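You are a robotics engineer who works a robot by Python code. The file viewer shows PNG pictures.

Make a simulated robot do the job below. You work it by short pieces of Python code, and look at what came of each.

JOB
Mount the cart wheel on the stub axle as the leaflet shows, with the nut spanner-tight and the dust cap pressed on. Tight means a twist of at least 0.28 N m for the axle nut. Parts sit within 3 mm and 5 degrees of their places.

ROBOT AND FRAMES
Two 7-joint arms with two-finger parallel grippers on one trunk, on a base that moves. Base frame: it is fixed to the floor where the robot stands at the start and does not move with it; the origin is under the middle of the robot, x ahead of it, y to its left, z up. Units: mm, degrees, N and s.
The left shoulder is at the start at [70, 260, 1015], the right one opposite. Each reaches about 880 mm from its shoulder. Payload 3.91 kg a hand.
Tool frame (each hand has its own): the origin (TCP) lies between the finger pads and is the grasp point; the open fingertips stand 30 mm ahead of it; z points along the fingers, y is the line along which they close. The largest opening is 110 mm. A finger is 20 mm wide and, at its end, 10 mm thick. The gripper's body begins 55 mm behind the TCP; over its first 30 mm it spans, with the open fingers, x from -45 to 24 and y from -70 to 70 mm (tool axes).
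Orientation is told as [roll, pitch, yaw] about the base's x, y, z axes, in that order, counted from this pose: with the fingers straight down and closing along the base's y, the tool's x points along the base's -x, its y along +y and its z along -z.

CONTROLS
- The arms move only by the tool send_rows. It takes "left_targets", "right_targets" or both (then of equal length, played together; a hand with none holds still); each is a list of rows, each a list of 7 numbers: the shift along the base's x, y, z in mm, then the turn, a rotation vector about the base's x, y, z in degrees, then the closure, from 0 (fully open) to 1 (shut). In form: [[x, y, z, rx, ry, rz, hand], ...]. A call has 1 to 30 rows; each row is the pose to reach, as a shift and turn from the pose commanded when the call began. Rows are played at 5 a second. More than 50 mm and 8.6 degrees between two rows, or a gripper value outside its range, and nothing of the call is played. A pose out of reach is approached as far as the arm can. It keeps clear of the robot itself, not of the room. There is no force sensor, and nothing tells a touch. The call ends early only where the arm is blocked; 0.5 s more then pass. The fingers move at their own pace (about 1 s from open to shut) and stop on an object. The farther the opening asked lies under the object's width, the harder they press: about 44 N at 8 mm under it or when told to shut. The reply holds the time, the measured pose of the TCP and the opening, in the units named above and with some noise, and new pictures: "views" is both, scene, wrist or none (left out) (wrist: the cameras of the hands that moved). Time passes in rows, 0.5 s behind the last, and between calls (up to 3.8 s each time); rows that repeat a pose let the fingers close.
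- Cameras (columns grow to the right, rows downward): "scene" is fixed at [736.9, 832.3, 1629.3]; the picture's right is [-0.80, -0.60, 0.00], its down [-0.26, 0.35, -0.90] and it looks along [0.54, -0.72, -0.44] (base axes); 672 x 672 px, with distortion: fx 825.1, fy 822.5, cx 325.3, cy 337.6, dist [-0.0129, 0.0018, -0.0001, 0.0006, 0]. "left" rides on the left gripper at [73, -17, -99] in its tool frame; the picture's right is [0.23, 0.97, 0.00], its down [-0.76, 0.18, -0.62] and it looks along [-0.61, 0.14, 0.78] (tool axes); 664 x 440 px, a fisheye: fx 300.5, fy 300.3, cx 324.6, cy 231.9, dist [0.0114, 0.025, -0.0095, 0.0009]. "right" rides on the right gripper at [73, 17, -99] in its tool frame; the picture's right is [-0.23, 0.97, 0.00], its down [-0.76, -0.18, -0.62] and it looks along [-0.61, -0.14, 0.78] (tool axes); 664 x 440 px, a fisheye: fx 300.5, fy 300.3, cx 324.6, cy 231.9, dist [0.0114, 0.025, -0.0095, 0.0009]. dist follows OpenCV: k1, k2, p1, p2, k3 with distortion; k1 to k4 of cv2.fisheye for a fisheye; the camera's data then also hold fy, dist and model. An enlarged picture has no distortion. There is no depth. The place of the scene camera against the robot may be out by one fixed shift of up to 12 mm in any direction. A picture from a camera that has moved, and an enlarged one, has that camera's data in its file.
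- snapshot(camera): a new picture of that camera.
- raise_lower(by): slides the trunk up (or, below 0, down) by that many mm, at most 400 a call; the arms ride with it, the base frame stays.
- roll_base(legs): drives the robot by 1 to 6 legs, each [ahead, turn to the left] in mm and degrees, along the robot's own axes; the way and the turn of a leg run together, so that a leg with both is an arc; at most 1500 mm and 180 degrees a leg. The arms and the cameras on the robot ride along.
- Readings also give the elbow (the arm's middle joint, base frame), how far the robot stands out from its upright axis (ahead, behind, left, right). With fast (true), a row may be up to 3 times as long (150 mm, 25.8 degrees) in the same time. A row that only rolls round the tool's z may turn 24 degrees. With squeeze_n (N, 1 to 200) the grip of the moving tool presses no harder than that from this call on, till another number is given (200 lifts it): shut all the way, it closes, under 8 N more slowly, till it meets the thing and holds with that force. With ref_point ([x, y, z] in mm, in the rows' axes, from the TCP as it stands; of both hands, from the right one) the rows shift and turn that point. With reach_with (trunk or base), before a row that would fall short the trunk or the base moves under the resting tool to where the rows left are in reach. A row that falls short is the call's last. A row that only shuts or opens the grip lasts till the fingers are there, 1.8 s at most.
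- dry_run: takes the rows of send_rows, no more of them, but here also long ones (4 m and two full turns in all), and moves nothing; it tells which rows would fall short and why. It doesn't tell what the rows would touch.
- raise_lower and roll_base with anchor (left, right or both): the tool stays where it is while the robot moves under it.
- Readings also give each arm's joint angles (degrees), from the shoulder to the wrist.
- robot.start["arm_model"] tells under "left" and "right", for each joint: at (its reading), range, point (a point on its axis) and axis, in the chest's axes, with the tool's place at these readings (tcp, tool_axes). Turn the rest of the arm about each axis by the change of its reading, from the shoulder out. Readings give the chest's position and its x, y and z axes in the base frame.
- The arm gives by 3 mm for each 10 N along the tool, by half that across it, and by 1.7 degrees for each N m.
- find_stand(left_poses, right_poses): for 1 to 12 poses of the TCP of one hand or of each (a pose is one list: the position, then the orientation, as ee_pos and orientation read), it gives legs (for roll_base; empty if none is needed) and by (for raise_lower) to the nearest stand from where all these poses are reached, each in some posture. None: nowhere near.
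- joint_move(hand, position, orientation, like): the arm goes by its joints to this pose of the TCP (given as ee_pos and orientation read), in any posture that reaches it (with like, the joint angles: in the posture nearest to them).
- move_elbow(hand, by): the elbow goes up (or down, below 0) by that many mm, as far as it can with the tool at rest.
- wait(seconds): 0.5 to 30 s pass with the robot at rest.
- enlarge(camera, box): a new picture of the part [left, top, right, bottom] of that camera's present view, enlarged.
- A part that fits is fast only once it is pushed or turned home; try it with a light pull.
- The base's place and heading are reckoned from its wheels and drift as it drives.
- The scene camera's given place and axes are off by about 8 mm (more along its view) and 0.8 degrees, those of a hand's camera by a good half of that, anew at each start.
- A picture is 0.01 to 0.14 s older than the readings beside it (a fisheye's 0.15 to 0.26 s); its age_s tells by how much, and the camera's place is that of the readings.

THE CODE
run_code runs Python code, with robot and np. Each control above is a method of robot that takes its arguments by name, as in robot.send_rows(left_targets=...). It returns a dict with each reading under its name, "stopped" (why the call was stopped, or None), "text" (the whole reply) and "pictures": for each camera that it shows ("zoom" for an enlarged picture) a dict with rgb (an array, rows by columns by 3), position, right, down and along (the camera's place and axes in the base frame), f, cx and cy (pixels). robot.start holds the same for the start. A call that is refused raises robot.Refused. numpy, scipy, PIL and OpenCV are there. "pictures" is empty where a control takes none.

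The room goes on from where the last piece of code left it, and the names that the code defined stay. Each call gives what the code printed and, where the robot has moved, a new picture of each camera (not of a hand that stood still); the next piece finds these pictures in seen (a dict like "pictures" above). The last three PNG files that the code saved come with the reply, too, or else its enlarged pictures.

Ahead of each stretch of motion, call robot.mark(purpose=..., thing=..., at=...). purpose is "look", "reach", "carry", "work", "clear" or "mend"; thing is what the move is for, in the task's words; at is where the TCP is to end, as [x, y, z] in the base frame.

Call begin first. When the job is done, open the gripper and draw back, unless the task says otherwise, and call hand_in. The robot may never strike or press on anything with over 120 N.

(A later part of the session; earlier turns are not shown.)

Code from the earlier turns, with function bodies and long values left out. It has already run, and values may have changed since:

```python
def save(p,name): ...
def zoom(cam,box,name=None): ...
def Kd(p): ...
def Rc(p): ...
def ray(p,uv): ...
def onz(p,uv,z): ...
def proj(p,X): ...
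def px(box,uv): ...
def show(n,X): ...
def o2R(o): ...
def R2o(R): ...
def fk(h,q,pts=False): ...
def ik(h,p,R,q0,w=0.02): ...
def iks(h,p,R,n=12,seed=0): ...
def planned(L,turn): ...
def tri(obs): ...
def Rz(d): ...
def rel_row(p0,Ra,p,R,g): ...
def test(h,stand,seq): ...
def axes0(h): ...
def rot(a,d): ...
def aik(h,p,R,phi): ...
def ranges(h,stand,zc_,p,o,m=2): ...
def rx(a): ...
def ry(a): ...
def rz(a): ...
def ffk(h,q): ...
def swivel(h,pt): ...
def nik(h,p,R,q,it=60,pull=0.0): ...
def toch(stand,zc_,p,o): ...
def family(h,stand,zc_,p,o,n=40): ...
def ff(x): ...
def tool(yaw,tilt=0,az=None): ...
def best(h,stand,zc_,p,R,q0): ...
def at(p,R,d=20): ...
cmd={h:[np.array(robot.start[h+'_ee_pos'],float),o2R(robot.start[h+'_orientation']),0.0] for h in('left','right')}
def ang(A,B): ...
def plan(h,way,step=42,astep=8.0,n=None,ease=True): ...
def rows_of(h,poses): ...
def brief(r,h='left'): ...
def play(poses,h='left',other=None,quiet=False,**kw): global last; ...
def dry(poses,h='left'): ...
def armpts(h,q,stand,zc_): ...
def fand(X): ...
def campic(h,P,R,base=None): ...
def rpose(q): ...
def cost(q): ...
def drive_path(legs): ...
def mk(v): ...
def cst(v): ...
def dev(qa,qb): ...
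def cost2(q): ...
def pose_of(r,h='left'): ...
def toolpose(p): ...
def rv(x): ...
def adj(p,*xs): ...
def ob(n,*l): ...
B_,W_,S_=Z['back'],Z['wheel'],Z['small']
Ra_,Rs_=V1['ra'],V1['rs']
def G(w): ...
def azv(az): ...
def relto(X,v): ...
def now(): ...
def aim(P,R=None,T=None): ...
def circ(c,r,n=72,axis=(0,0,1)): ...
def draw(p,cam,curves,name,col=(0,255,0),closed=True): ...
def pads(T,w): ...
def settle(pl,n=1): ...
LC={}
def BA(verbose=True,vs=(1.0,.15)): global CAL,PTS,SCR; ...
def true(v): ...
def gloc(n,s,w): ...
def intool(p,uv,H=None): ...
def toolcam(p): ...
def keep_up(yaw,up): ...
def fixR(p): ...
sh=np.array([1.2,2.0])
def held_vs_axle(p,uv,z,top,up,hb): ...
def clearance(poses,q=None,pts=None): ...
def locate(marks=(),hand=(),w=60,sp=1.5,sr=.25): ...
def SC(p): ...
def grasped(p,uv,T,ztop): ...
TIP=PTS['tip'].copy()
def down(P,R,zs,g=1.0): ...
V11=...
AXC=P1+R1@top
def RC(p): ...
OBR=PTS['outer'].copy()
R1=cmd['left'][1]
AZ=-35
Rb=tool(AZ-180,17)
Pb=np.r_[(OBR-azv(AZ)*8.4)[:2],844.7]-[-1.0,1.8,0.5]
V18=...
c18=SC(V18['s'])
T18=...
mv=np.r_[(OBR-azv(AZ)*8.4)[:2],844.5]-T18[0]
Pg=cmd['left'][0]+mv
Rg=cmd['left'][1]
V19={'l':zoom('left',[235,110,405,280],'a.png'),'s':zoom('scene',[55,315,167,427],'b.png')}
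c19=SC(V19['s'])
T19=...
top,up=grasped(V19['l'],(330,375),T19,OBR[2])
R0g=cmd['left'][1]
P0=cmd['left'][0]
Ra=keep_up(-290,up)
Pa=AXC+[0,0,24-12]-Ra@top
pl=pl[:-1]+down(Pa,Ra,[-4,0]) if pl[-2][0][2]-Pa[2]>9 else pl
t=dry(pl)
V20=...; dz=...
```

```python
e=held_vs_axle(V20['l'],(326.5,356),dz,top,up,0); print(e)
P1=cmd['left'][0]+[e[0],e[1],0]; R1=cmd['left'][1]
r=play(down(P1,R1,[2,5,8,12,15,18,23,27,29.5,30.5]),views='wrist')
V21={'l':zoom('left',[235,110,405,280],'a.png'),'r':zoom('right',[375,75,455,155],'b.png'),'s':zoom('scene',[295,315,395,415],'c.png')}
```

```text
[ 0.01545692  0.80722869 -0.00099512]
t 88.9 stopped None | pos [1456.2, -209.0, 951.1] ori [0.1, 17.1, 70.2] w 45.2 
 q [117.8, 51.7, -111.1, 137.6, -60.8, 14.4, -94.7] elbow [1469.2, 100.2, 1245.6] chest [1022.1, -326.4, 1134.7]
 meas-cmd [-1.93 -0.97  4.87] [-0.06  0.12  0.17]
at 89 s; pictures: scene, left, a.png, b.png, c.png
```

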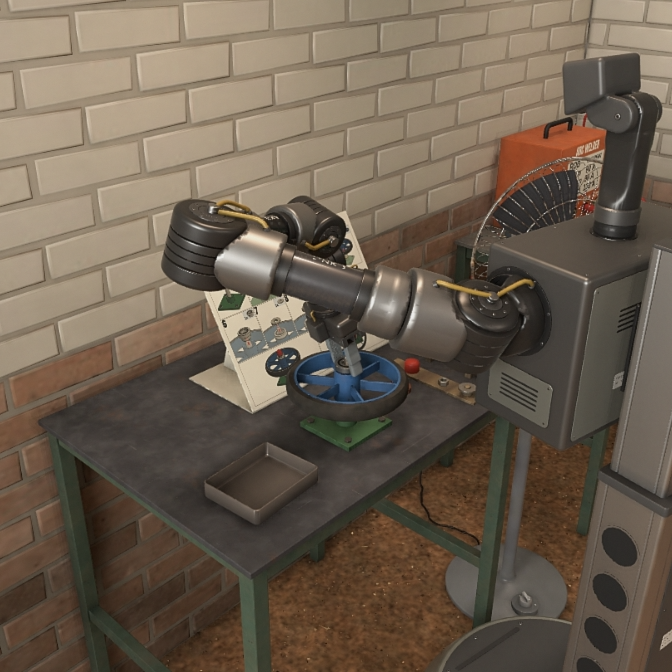

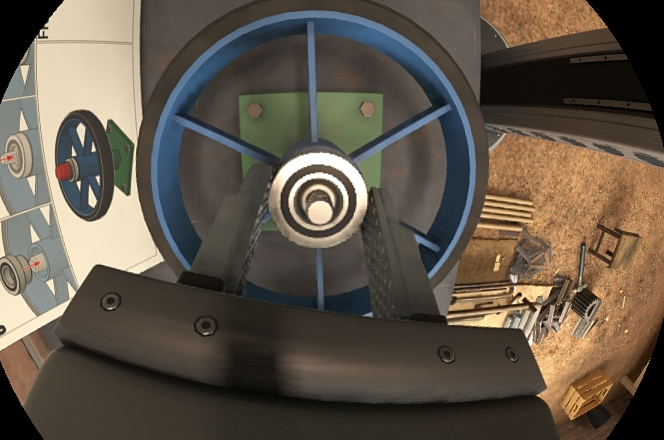

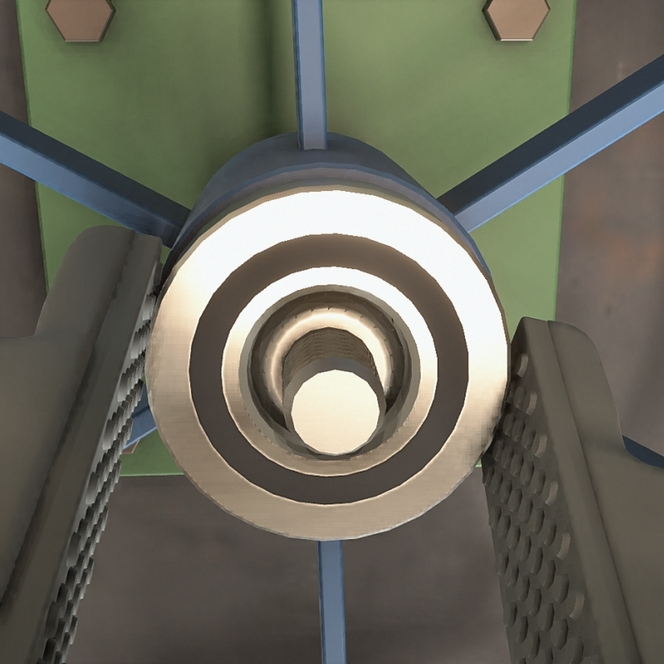

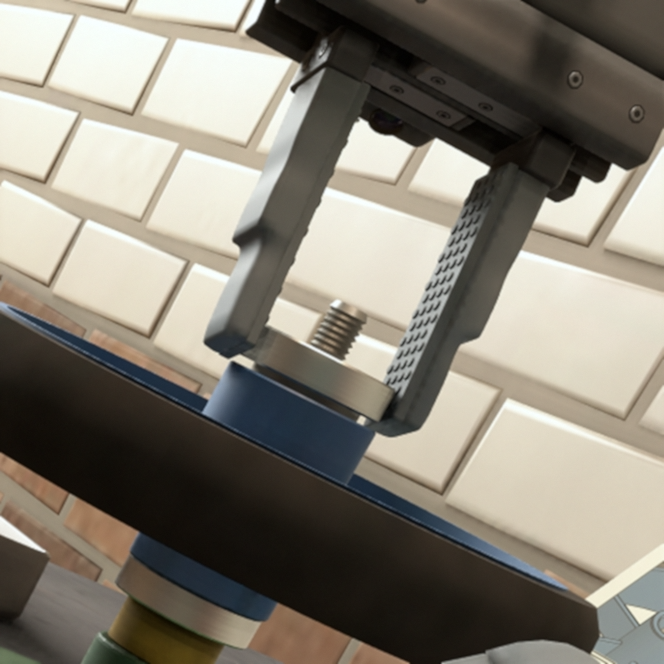

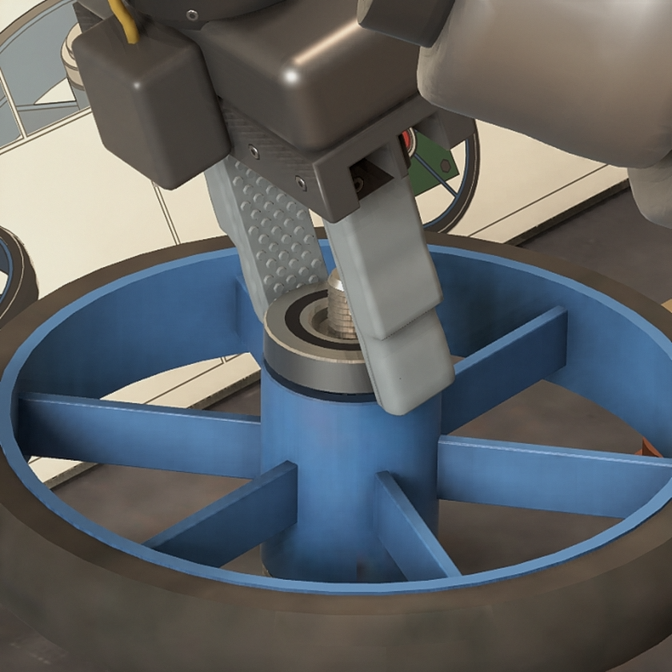

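```python
P0=cmd['left'][0]+[0,0,4]
robot.mark(purpose='clear',thing='outer bearing',at=P0.round().tolist())
r=play([(P0,R1,1.0),(P0,R1,G(62))],views='wrist')
V22={'l':zoom('left',[235,110,405,280],'a.png'),'r':zoom('right',[375,75,455,155],'b.png'),'s':zoom('scene',[295,315,395,415],'c.png')}
```

```text
t 89.6 stopped None | pos [1456.4, -206.1, 950.7] ori [0.1, 17.1, 70.3] w 62.6 
 q [117.8, 51.8, -111.0, 137.8, -60.9, 14.4, -94.5] elbow [1469.5, 104.6, 1242.7] chest [1022.6, -325.9, 1134.4]
 meas-cmd [-1.73  1.93  0.47] [-0.06  0.12  0.27]
at 90 s; pictures: scene, left, a.png, b.png, c.png
```

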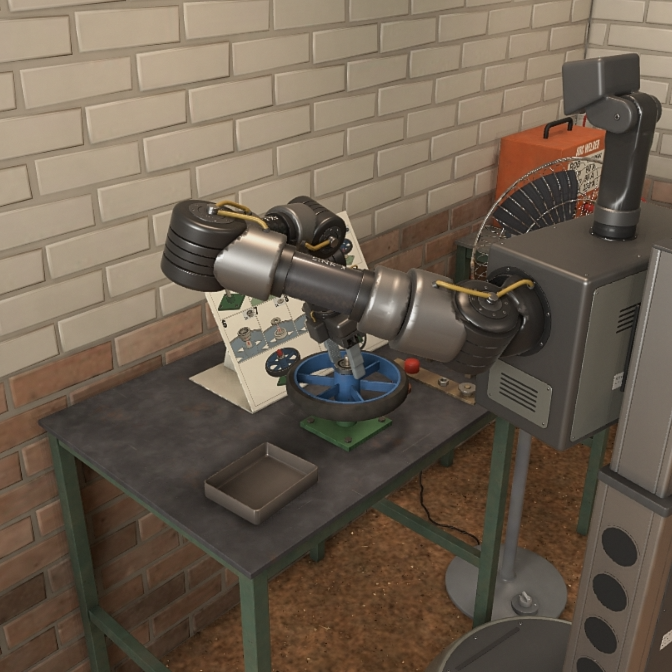

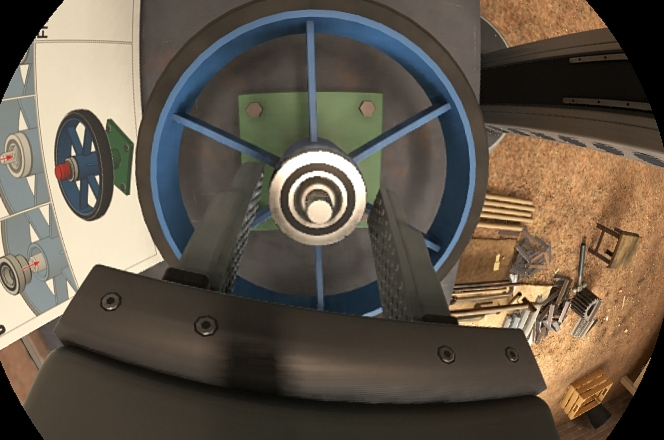

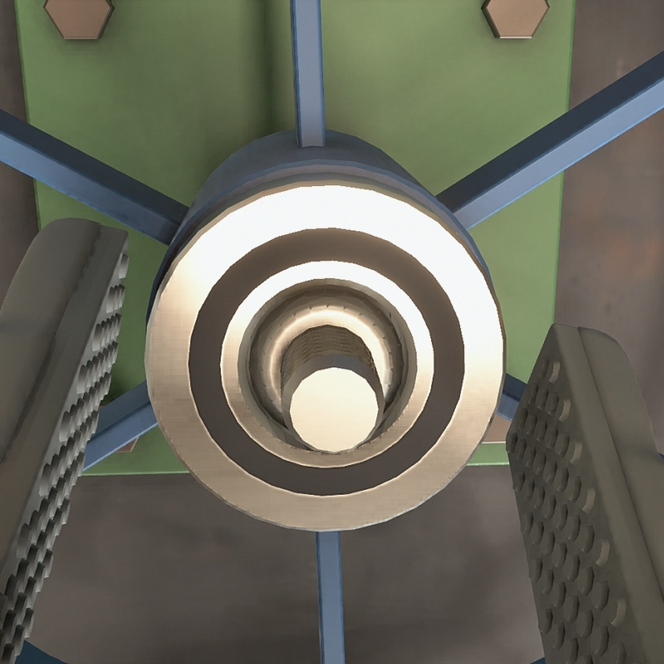

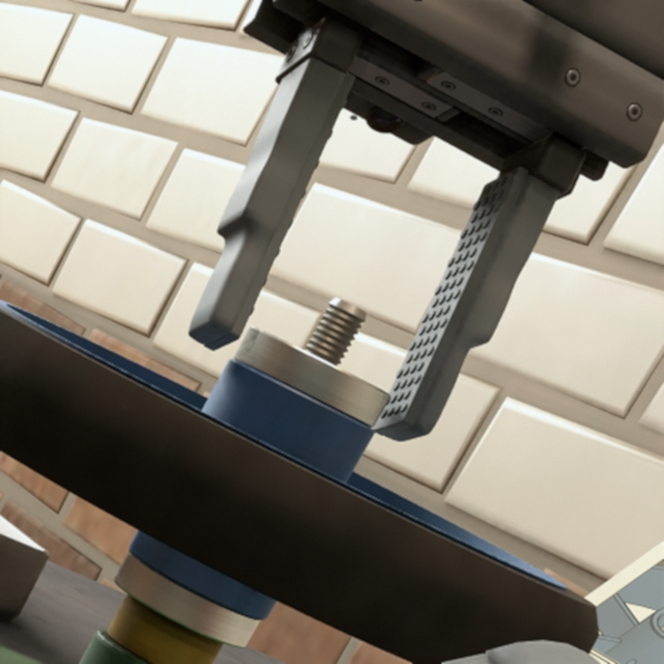

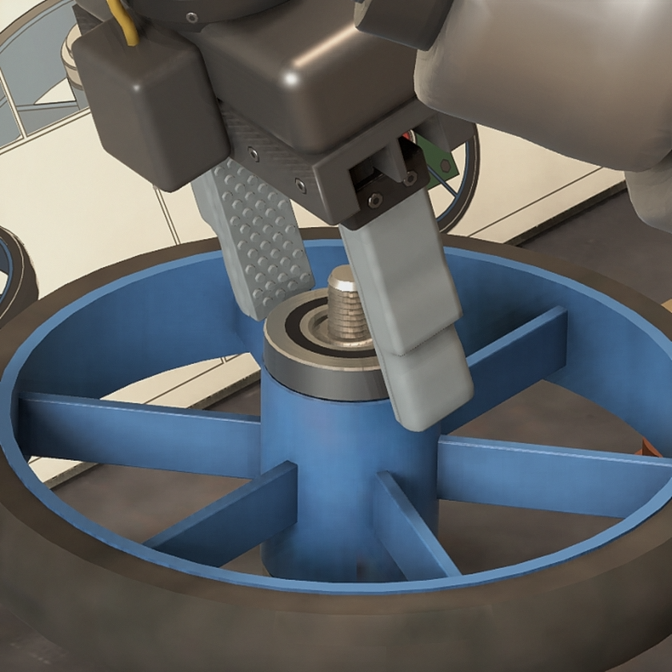

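```python
cw=adj(V11['wn'],CAL['L11'],CAL['H']); cs_=SC(S_); crs=adj(Rs_,CAL['R'])
WA,res=tri([(cw,(464.5,375)),(cs_,(524.5,376)),(crs,(222,259))]); print('washer top',WA,res)
print('washer r',np.linalg.norm(onz(cw,[(360,374),(566,372),(464,256),(464,489)],WA[2])-WA,axis=1),'hole',np.linalg.norm(onz(cw,[(425,375),(505,375)],WA[2])-WA,axis=1))
NU=PTS['nut'].copy(); nv=onz(cw,[(127,324),(193,350),(210,420),(168,463),(104,438),(86,371)],NU[2]-.3); print(nv.mean(0),np.linalg.norm(nv-nv.mean(0),axis=1).round(1),(np.degrees(np.arctan2(*(nv-nv.mean(0)).T[1::-1]))%60).round(1))
draw(Rs_,crs,[circ(WA,17.7),circ(WA-[0,0,3],17.7),nv,nv-[0,0,9.5]],'a.png')
P0=cmd['left'][0]; Rw=tool(-240,0); ERR2=np.array([-0.3,0.6,-0.6])
Pb=np.r_[WA[:2],WA[2]-3-2.5+30]-ERR2
pl=plan('left',[(P0+[0,0,32],R1),(P0+[-14,-24,48],tool(-286,14)),((1375,-350,965),tool(-256,3)),(Pb+[3,5,50],Rw),(Pb+[0,0,26],Rw,G(56))])
print(clearance(pl+[(Pb,Rw,0)])[1]); t=dry(pl+[(Pb,Rw,G(56))])
if 'every row' in t:
    robot.mark(purpose='reach',thing='washer',at=Pb.round().tolist())
    r=play(settle(pl),views='both')
    V23={'l':zoom('left',[235,80,405,250]),'r':zoom('right',[340,115,470,245])}
    draw(V23['l'],adj(V23['l'],CAL['H']),[circ(WA,17.7),circ(WA,6.7),WA],'b.png'); save(V23['r'],'c.png')
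```

```text
washer top [1327.24991897 -440.39955527  818.5589073 ] [0.01, 0.2, 0.2]
washer r [18.03612894 17.77591787 17.59243069 18.46826611] hole [6.85072461 7.06610322]
[1382.60236959 -444.14989086  814.69961982] [11.1 11.1 10.9 11.1 11.1 10.7] [33.  32.3 32.  32.6 31.1 32.5]
[ 109.  -12. -115.  121.  -56.    2.   -4.]
dry 12 rows: every row is in reach
t 92.4 stopped None | pos [1325.6, -439.2, 868.3] ori [-0.1, -0.1, 120.1] w 56.3 
 q [110.6, -10.9, -110.7, 122.0, -58.9, 5.0, -2.5] elbow [1467.1, -293.5, 1252.8] chest [1022.2, -326.6, 1135.5]
 meas-cmd [-1.95  1.8  -1.36] [ 0.14 -0.04  0.1 ]
at 92 s; pictures: scene, left, a.png, b.png, c.png
```

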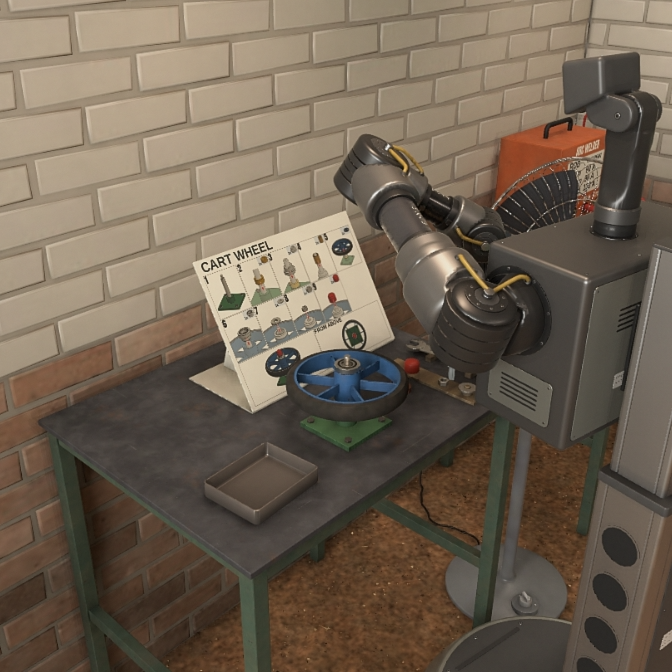

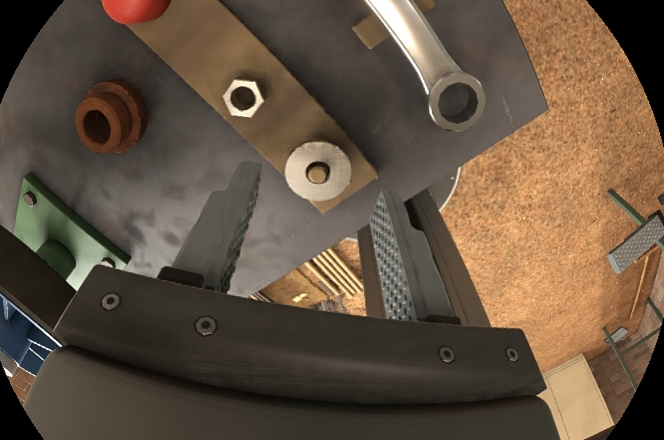

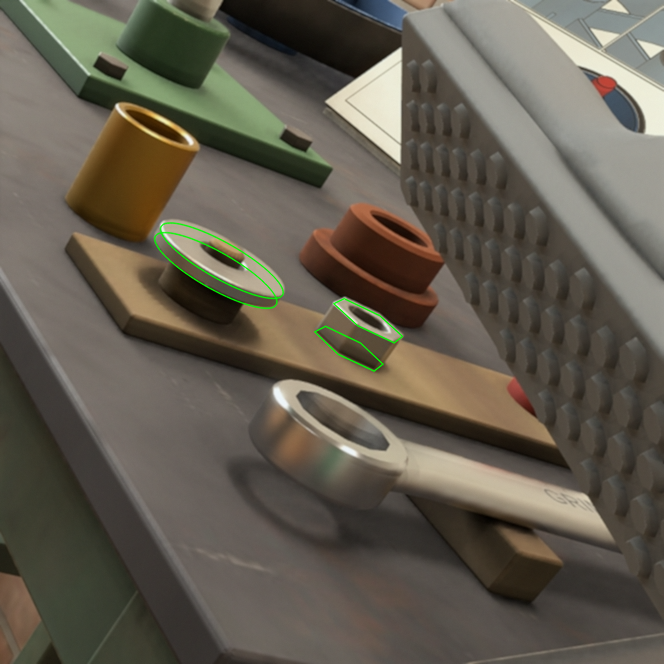

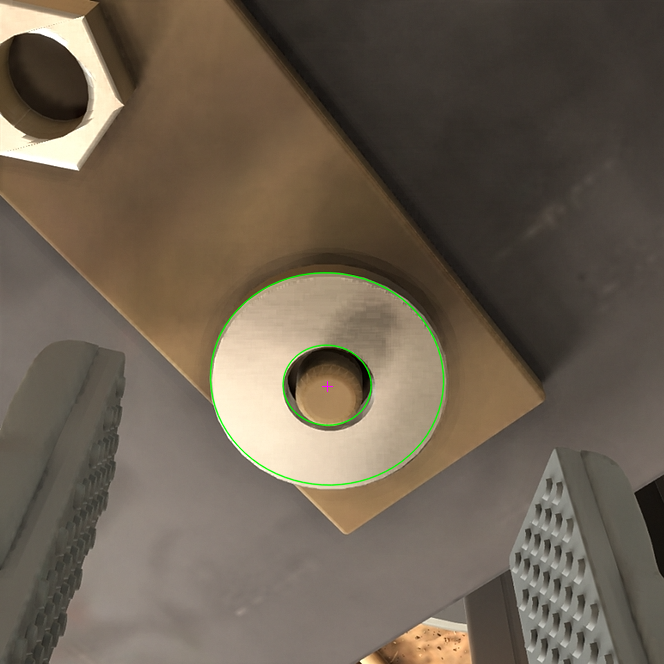

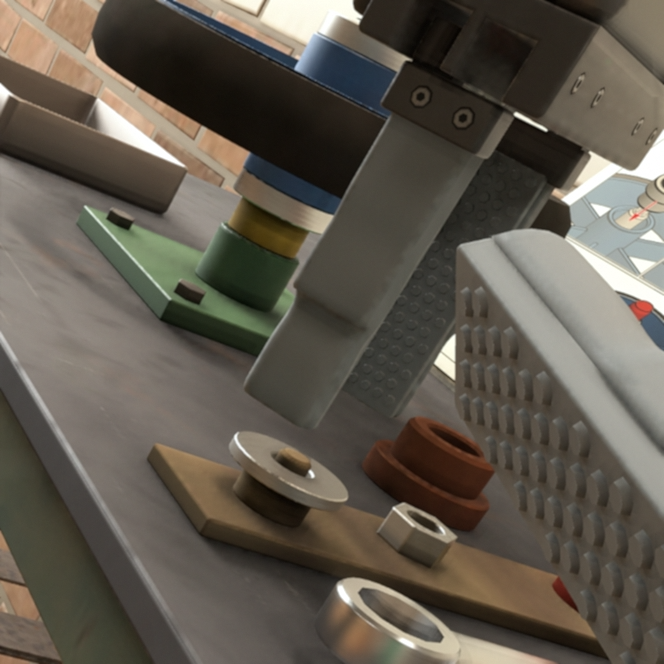

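```python
V23['ring']=zoom('left',[405,45,515,155],'c.png'); V23['nut']=zoom('left',[195,50,295,150]); V23['sp']=zoom('left',[250,0,520,140])
c23=RC(V23['r']); T23=locate([(c23,'c+-',sh+(420,97)),(c23,'c++',sh+(463,118))],[(V23['l'],WA,(328,389))],w=56.3); LC['23']=T23
mv=np.r_[WA[:2],WA[2]-3-3.5+30]-T23[0]; print(mv)
Pg=cmd['left'][0]+mv; Rg=cmd['left'][1]
pl=plan('left',[(Pg,Rg,G(48))],step=14)
r=play(pl+[pl[-1],(Pg,Rg,1.0)],views='both',squeeze_n=7)
V24={'l':zoom('left',[245,120,395,270],'a.png'),'r':zoom('right',[340,115,470,245],'b.png')}
```

```text
located-cmd [-1.33  0.97 -1.71] [ 0.08  0.06 -0.16] res [-0.1 -0.6 -0.   0.1  0.1  0.4]
[  1.02874167  -0.37316465 -25.89322115]
t 94.9 stopped None | pos [1326.3, -439.8, 842.4] ori [-0.1, 0.0, 120.1] w 35.4 
 q [107.2, -11.8, -113.3, 120.6, -58.7, 1.6, -3.6] elbow [1471.5, -299.4, 1229.5] chest [1022.2, -326.5, 1135.5]
 meas-cmd [-2.28  1.57 -1.37] [ 0.05 -0.09  0.1 ]
at 95 s; pictures: scene, left, c.png, a.png, b.png
```

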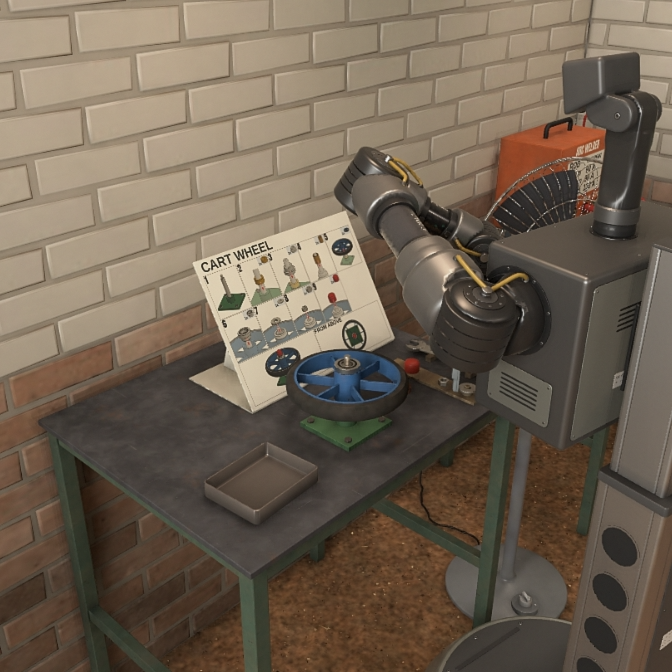

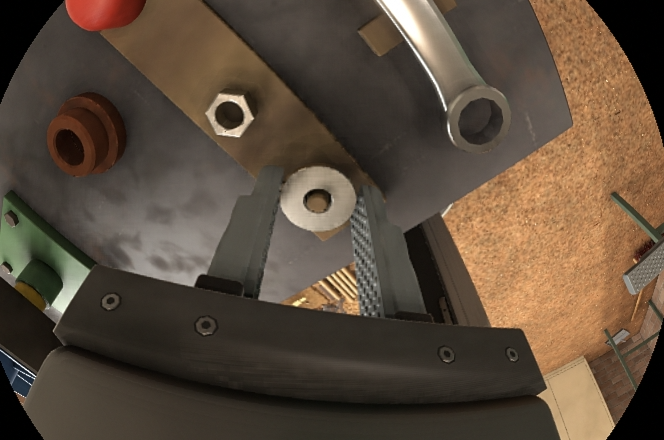

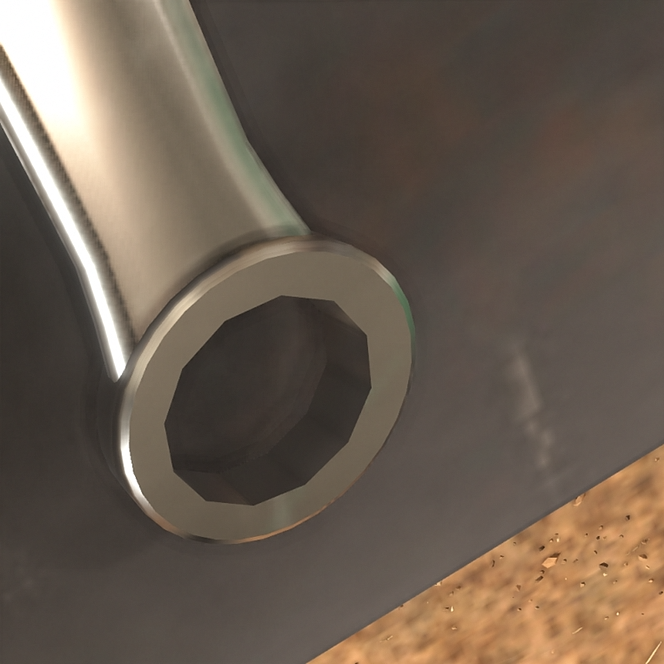

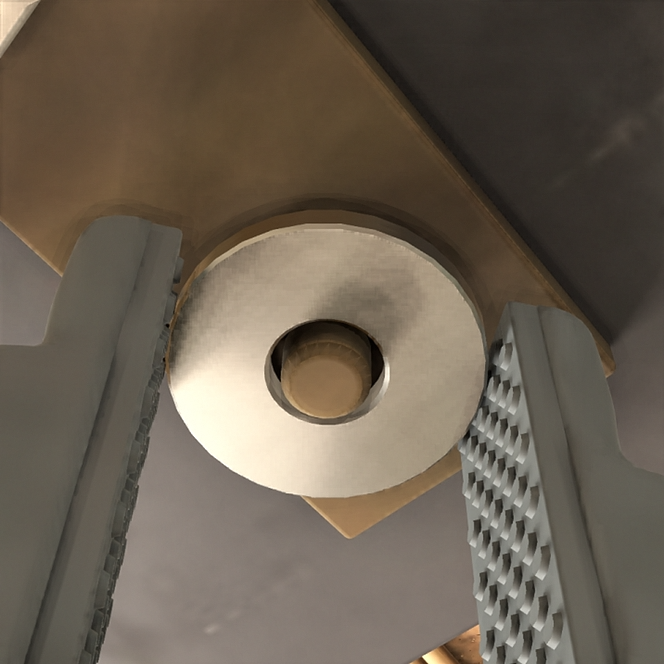

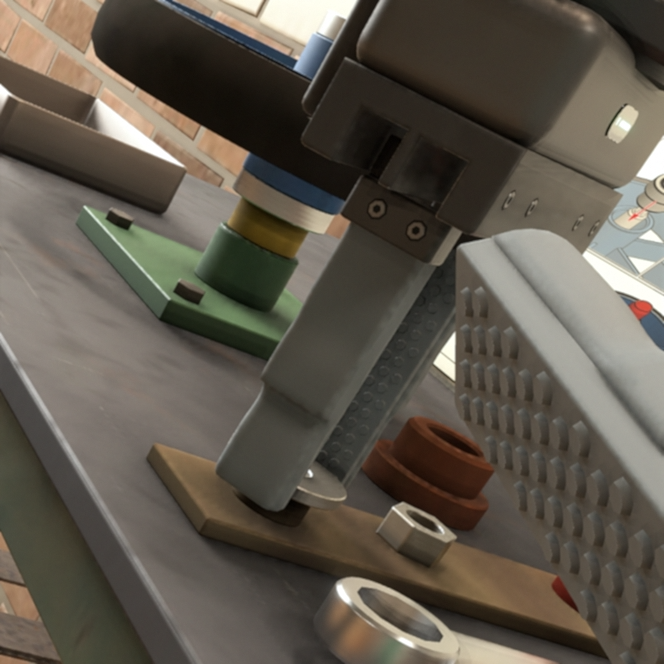

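```python
c24=RC(V24['r']); T24=locate([(c24,'c+-',sh+(377,208)),(c24,'c++',sh+(416,230))],[(V24['l'],WA,(328,373))],w=35.4)
top,up=grasped(V24['l'],(328,373),T24,WA[2])
R0g=cmd['left'][1]; P0=cmd['left'][0]; Ra=keep_up(-185,up); Pa=TIP+[0,0,3+3]-Ra@top-np.array([-1.0,1.3,0])
pl=plan('left',[(P0+[0,0,30],R0g),((1345,-405,935),keep_up(-228,up)),((1410,-285,995),keep_up(-198,up)),(Pa+[-4,-7,20],keep_up(-186,up)),(Pa,Ra)],step=38)
pl=pl[:-1]+down(Pa,Ra,[-4,0]) if pl[-2][0][2]-Pa[2]>9 else pl
print([p[0].round().tolist() for p in pl]); print(clearance(pl)[1]); t=dry(pl)
if 'every row' in t:
    robot.mark(purpose='carry',thing='washer',at=(Pa-[0,0,16]).round().tolist()); r=play(settle(pl),views='both')
    V25={'l':zoom('left',[245,120,395,270]),'r':zoom('right',[390,75,450,135],'b.png'),'s':zoom('scene',[310,315,385,390],'c.png')}
    dz=-6; draw(V25['l'],toolcam(V25['l']),[circ(top+up*dz,5,axis=up),circ(top,6.9,axis=up),circ(top,17.5,axis=up),circ(top+up*(dz-16.8),17.4,axis=up)],'a.png')
```

```text
located-cmd [-0.93  0.84 -1.43] [-0.14 -0.06 -0.28] res [-0.1  0.3  0.5  0.2 -0.  -0.8]
top in tool [-0.64  0.34 23.77] world [1327.1 -440.2  818.6] up [ 0.003  0.    -1.   ]
[[1329.0, -441.0, 865.0], [1332.0, -434.0, 899.0], [1341.0, -413.0, 927.0], [1353.0, -389.0, 949.0], [1367.0, -362.0, 968.0], [1382.0, -334.0, 983.0], [1399.0, -304.0, 993.0], [1417.0, -274.0, 995.0], [1437.0, -244.0, 996.0], [1454.0, -219.0, 990.0], [1456.0, -216.0, 980.0], [1456.0, -216.0, 976.0]]
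[ 130.   34. -120.  138.  -62.   18.   21.]
dry 12 rows: every row is in reach
t 98.0 stopped None | pos [1455.0, -214.5, 975.7] ori [0.1, 0.1, 174.9] w 35.4 
 q [125.2, 35.9, -112.9, 138.3, -68.2, 17.7, 22.0] elbow [1481.7, 12.0, 1313.8] chest [1022.3, -326.5, 1136.0]
 meas-cmd [-1.17  1.07 -0.2 ] [-0.11 -0.09 -0.1 ]
at 98 s; pictures: scene, left, b.png, c.png, a.png
```

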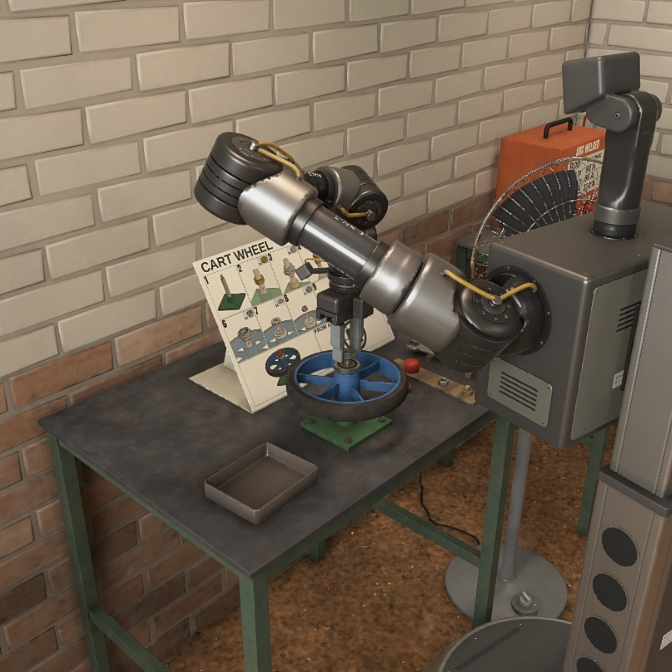

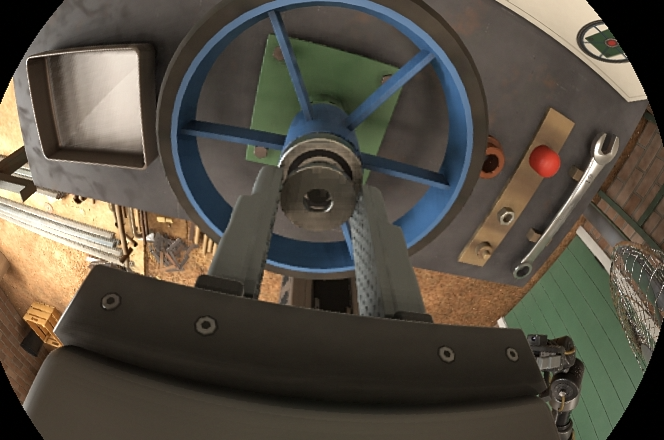

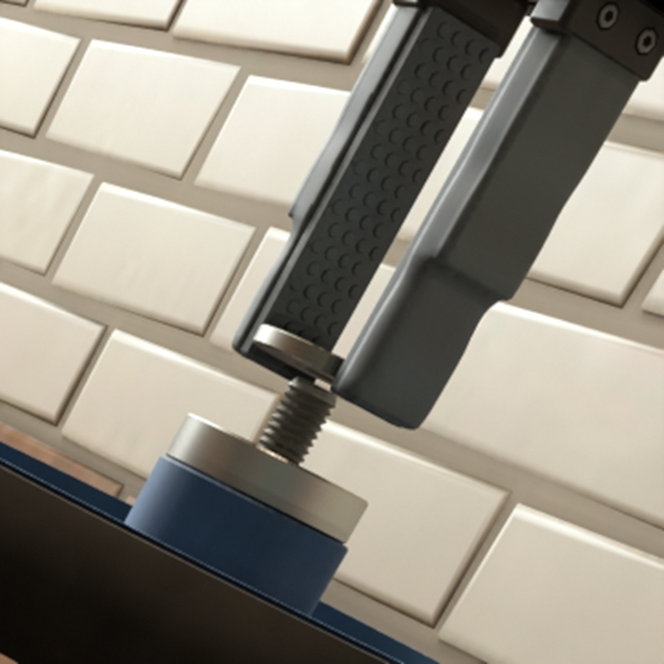

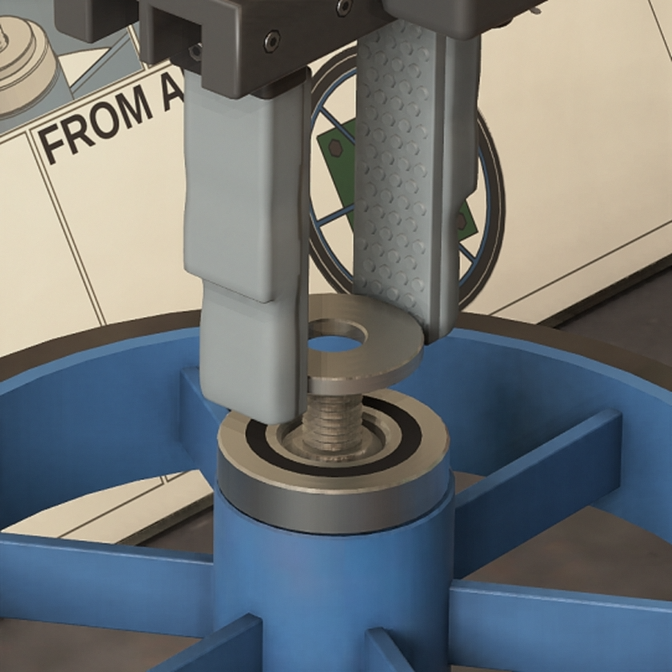

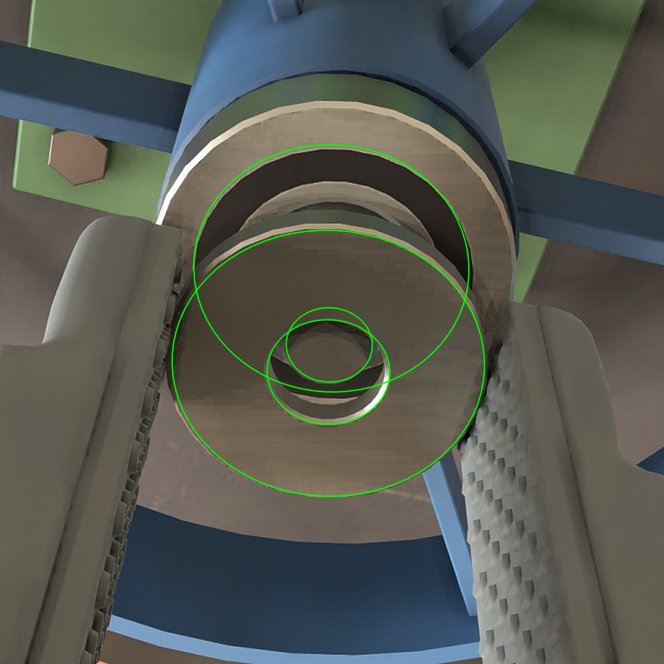

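```python
P1=cmd['left'][0].copy(); R1=cmd['left'][1]; AXV=P1+R1@top+[0,0,-6]; print('axle tip, command frame, upright hand',AXV)
r=play(down(P1,R1,[2,4,6,9,12.5,15,15.7]),views='wrist')
V26={'l':zoom('left',[245,120,395,270],'a.png'),'r':zoom('right',[390,75,450,135],'b.png')}
```

```text
axle tip, command frame, upright hand [1455.50725525 -215.8521922   946.12909822]
t 99.5 stopped None | pos [1454.2, -212.7, 961.2] ori [0.1, 0.1, 174.9] w 35.4 
 q [123.0, 35.6, -113.5, 138.6, -68.1, 15.1, 22.3] elbow [1486.7, 10.4, 1302.3] chest [1022.4, -326.2, 1136.0]
 meas-cmd [-1.97  2.87  1.  ] [-0.11 -0.09 -0.1 ]
at 100 s; pictures: scene, left, a.png, b.png
```

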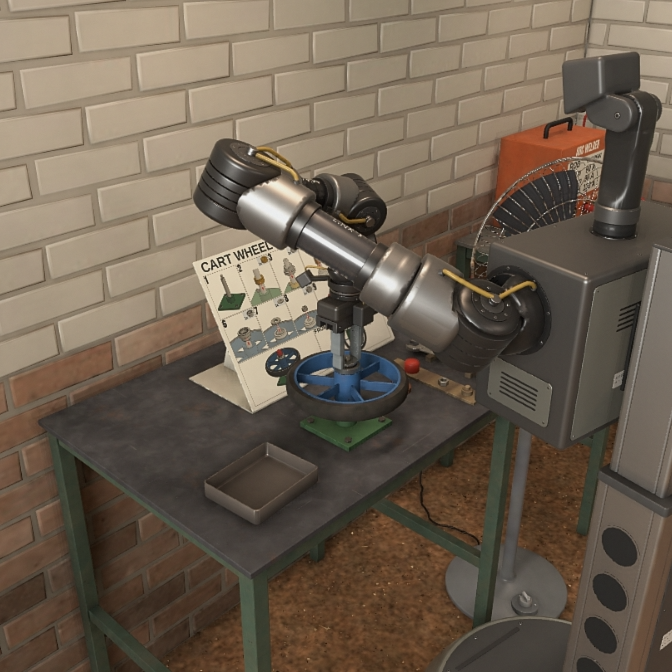

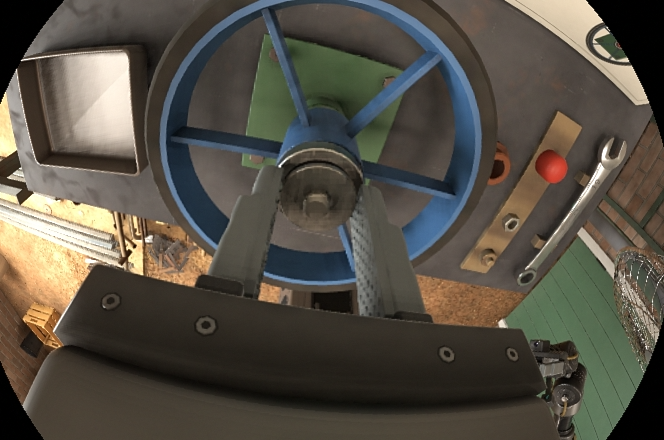

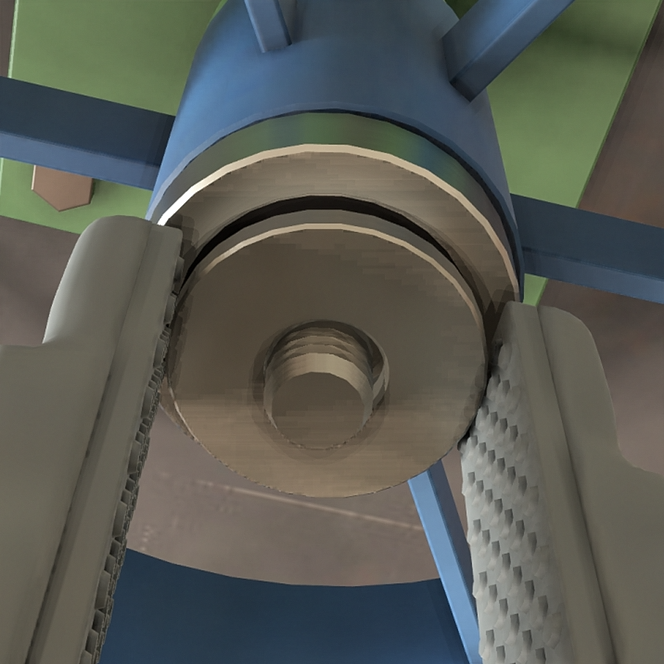

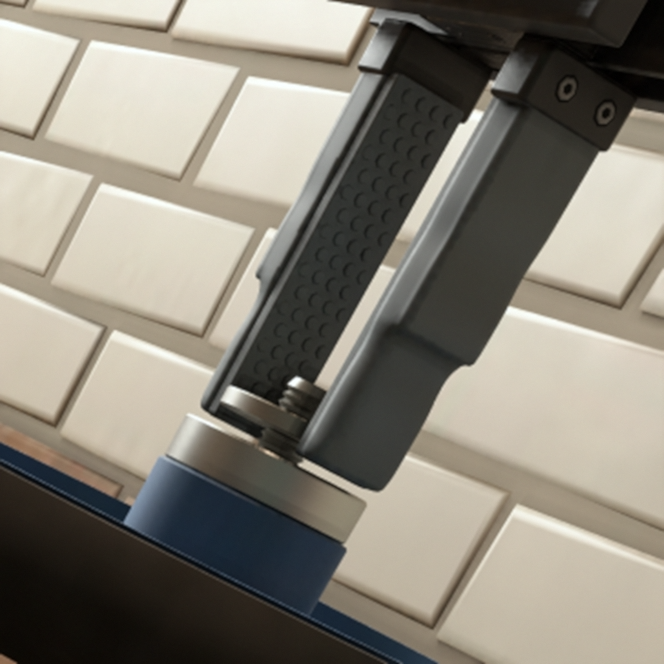

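```python
P0=cmd['left'][0]; R1=cmd['left'][1]; NU=np.array([1382.6,-444.2,815.]); Rn=tool(-147.6,0); ERR2=np.array([-1.0,0.9,-1.2])
Pb=np.r_[NU[:2],837.]-ERR2
cmd['left'][2]=G(50); pl=plan('left',[(P0+[0,0,22],R1),(P0+[-8,-26,34],tool(-180,0)),((1400,-385,965),tool(-156,0)),(Pb+[1,4,50],Rn),(Pb+[0,0,24],Rn,G(40))]); cmd['left'][2]=1.0
print(clearance(pl+[(Pb,Rn,0)])[1]); t=dry(pl+[(Pb,Rn,G(40))])
if 'every row' in t:
    robot.mark(purpose='clear',thing='washer',at=(P0+[0,0,30]).round().tolist())
    r=play([(P0,R1,G(50))],quiet=True)
    robot.mark(purpose='reach',thing='axle nut',at=Pb.round().tolist())
    r=play(settle(pl),views='both')
    V27={'l':zoom('left',[255,110,385,240]),'r':zoom('right',[360,115,490,245],'b.png')}
    draw(V27['l'],adj(V27['l'],CAL['H']),[nv,NU],'a.png'); V27['ax']=zoom('scene',[310,325,385,400],'c.png')
```

```text
[ 107.   -7. -117.  113.  -56.    5.   77.]
dry 10 rows: every row is in reach
t 102.7 stopped None | pos [1380.8, -443.7, 861.9] ori [0.0, -0.1, -147.6] w 40.2 
 q [108.2, -5.8, -113.1, 114.9, -60.0, 6.4, 78.2] elbow [1486.3, -264.9, 1239.1] chest [1021.9, -325.3, 1136.2]
 meas-cmd [-2.8  1.4 -0.3] [-0.05  0.08 -0.  ]
at 103 s; pictures: scene, left, b.png, a.png, c.png
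```

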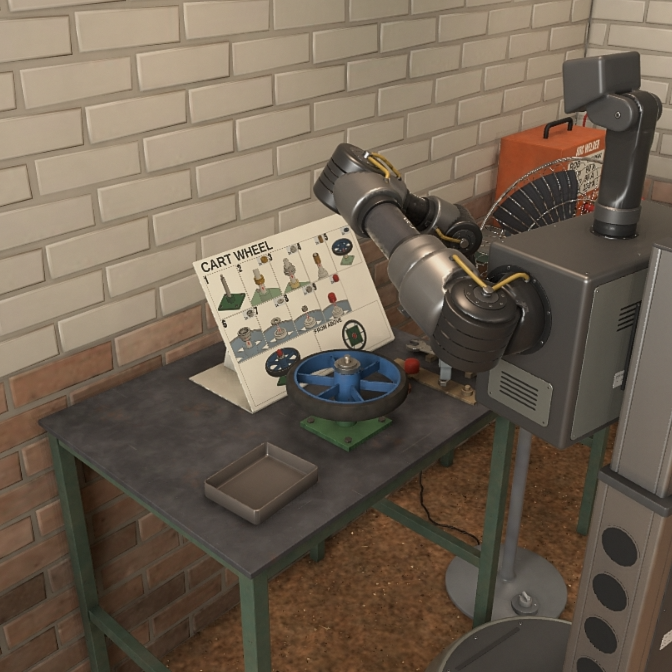

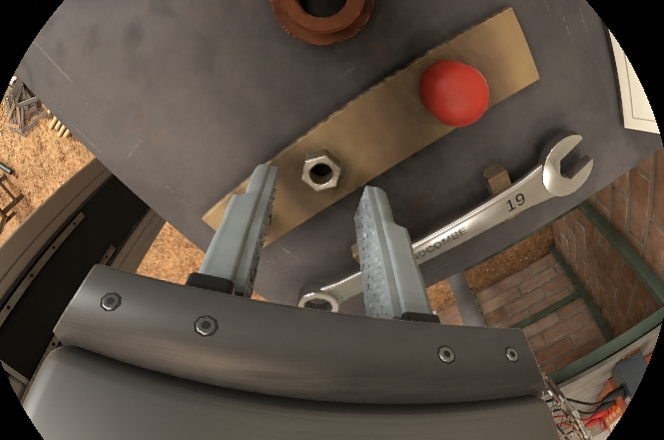

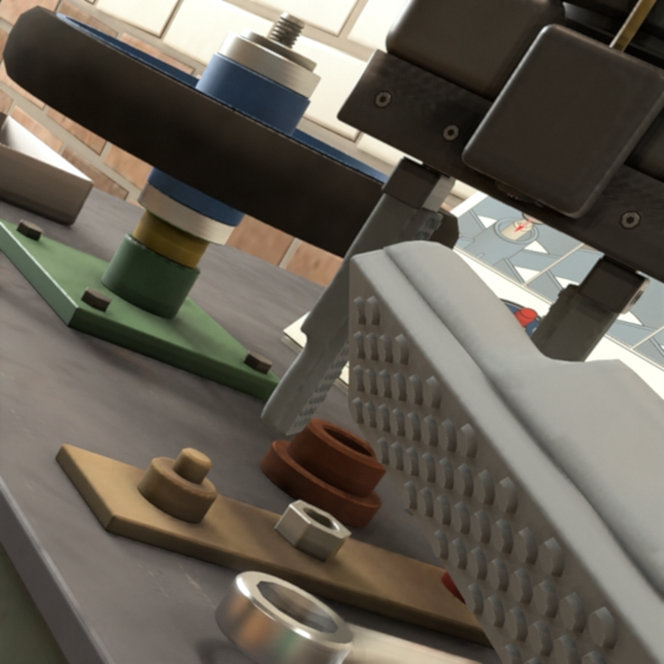

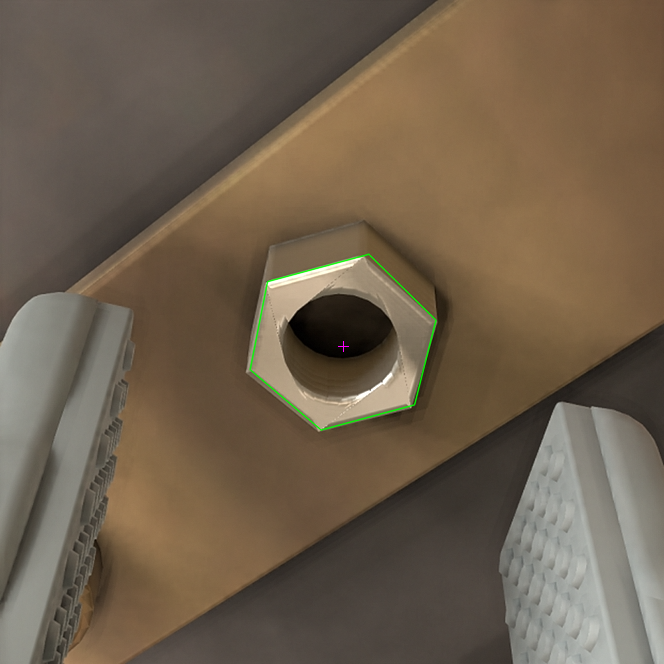

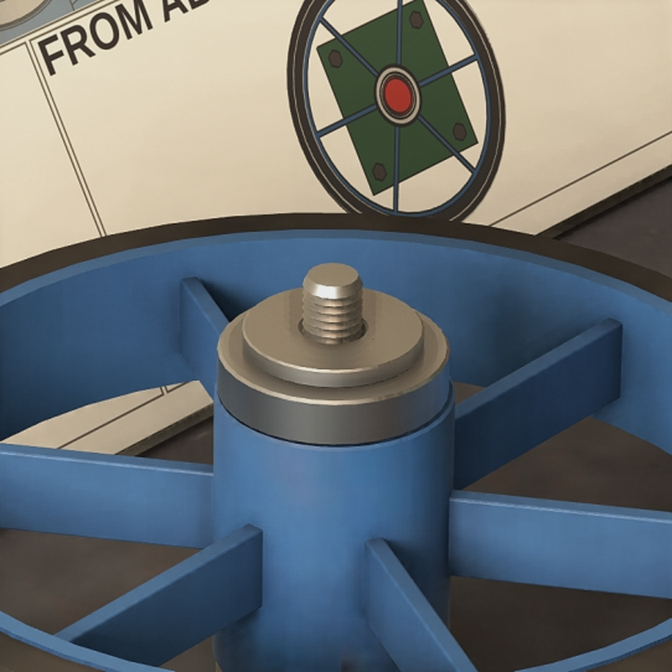

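```python
V27['open']=zoom('left',[470,115,610,245],'c.png'); V27['cap']=zoom('left',[405,45,505,145]); V27['shank']=zoom('left',[290,200,500,330]); V27['fan']=zoom('left',[500,300,664,440])
c27=RC(V27['r']); T27=locate([(c27,n,sh+uv) for n,uv in(('b4',(382,99)),('b3',(451,132)),('b1',(630,219)))],[(V27['l'],NU,(341,347))]); LC['27']=T27
mv=np.r_[NU[:2],837.]-T27[0]; print(mv)
Pg=cmd['left'][0]+mv; Rg=cmd['left'][1]
pl=plan('left',[(Pg,Rg,G(32))],step=14)
r=play(pl+[pl[-1],(Pg,Rg,1.0)],views='both',squeeze_n=18)
V28={'l':zoom('left',[265,140,375,250],'a.png'),'r':zoom('right',[360,115,490,245],'b.png')}
```

```text
located-cmd [-2.05  7.29  0.38] [-2.6   0.77 -3.62] res [-18.3  -3.9 -20.8  -7.1  43.4  14.7  10.9   9. ]
[  1.05390751  -6.38869645 -25.58255116]
t 104.9 stopped None | pos [1382.7, -450.7, 836.5] ori [-0.1, -0.1, -147.5] w 18.5 
 q [104.9, -7.2, -115.1, 111.8, -59.7, 4.4, 76.3] elbow [1488.5, -274.8, 1220.7] chest [1021.9, -325.2, 1136.2]
 meas-cmd [-1.95  0.79 -0.12] [0.03 0.14 0.1 ]
at 105 s; pictures: scene, left, c.png, a.png, b.png
```

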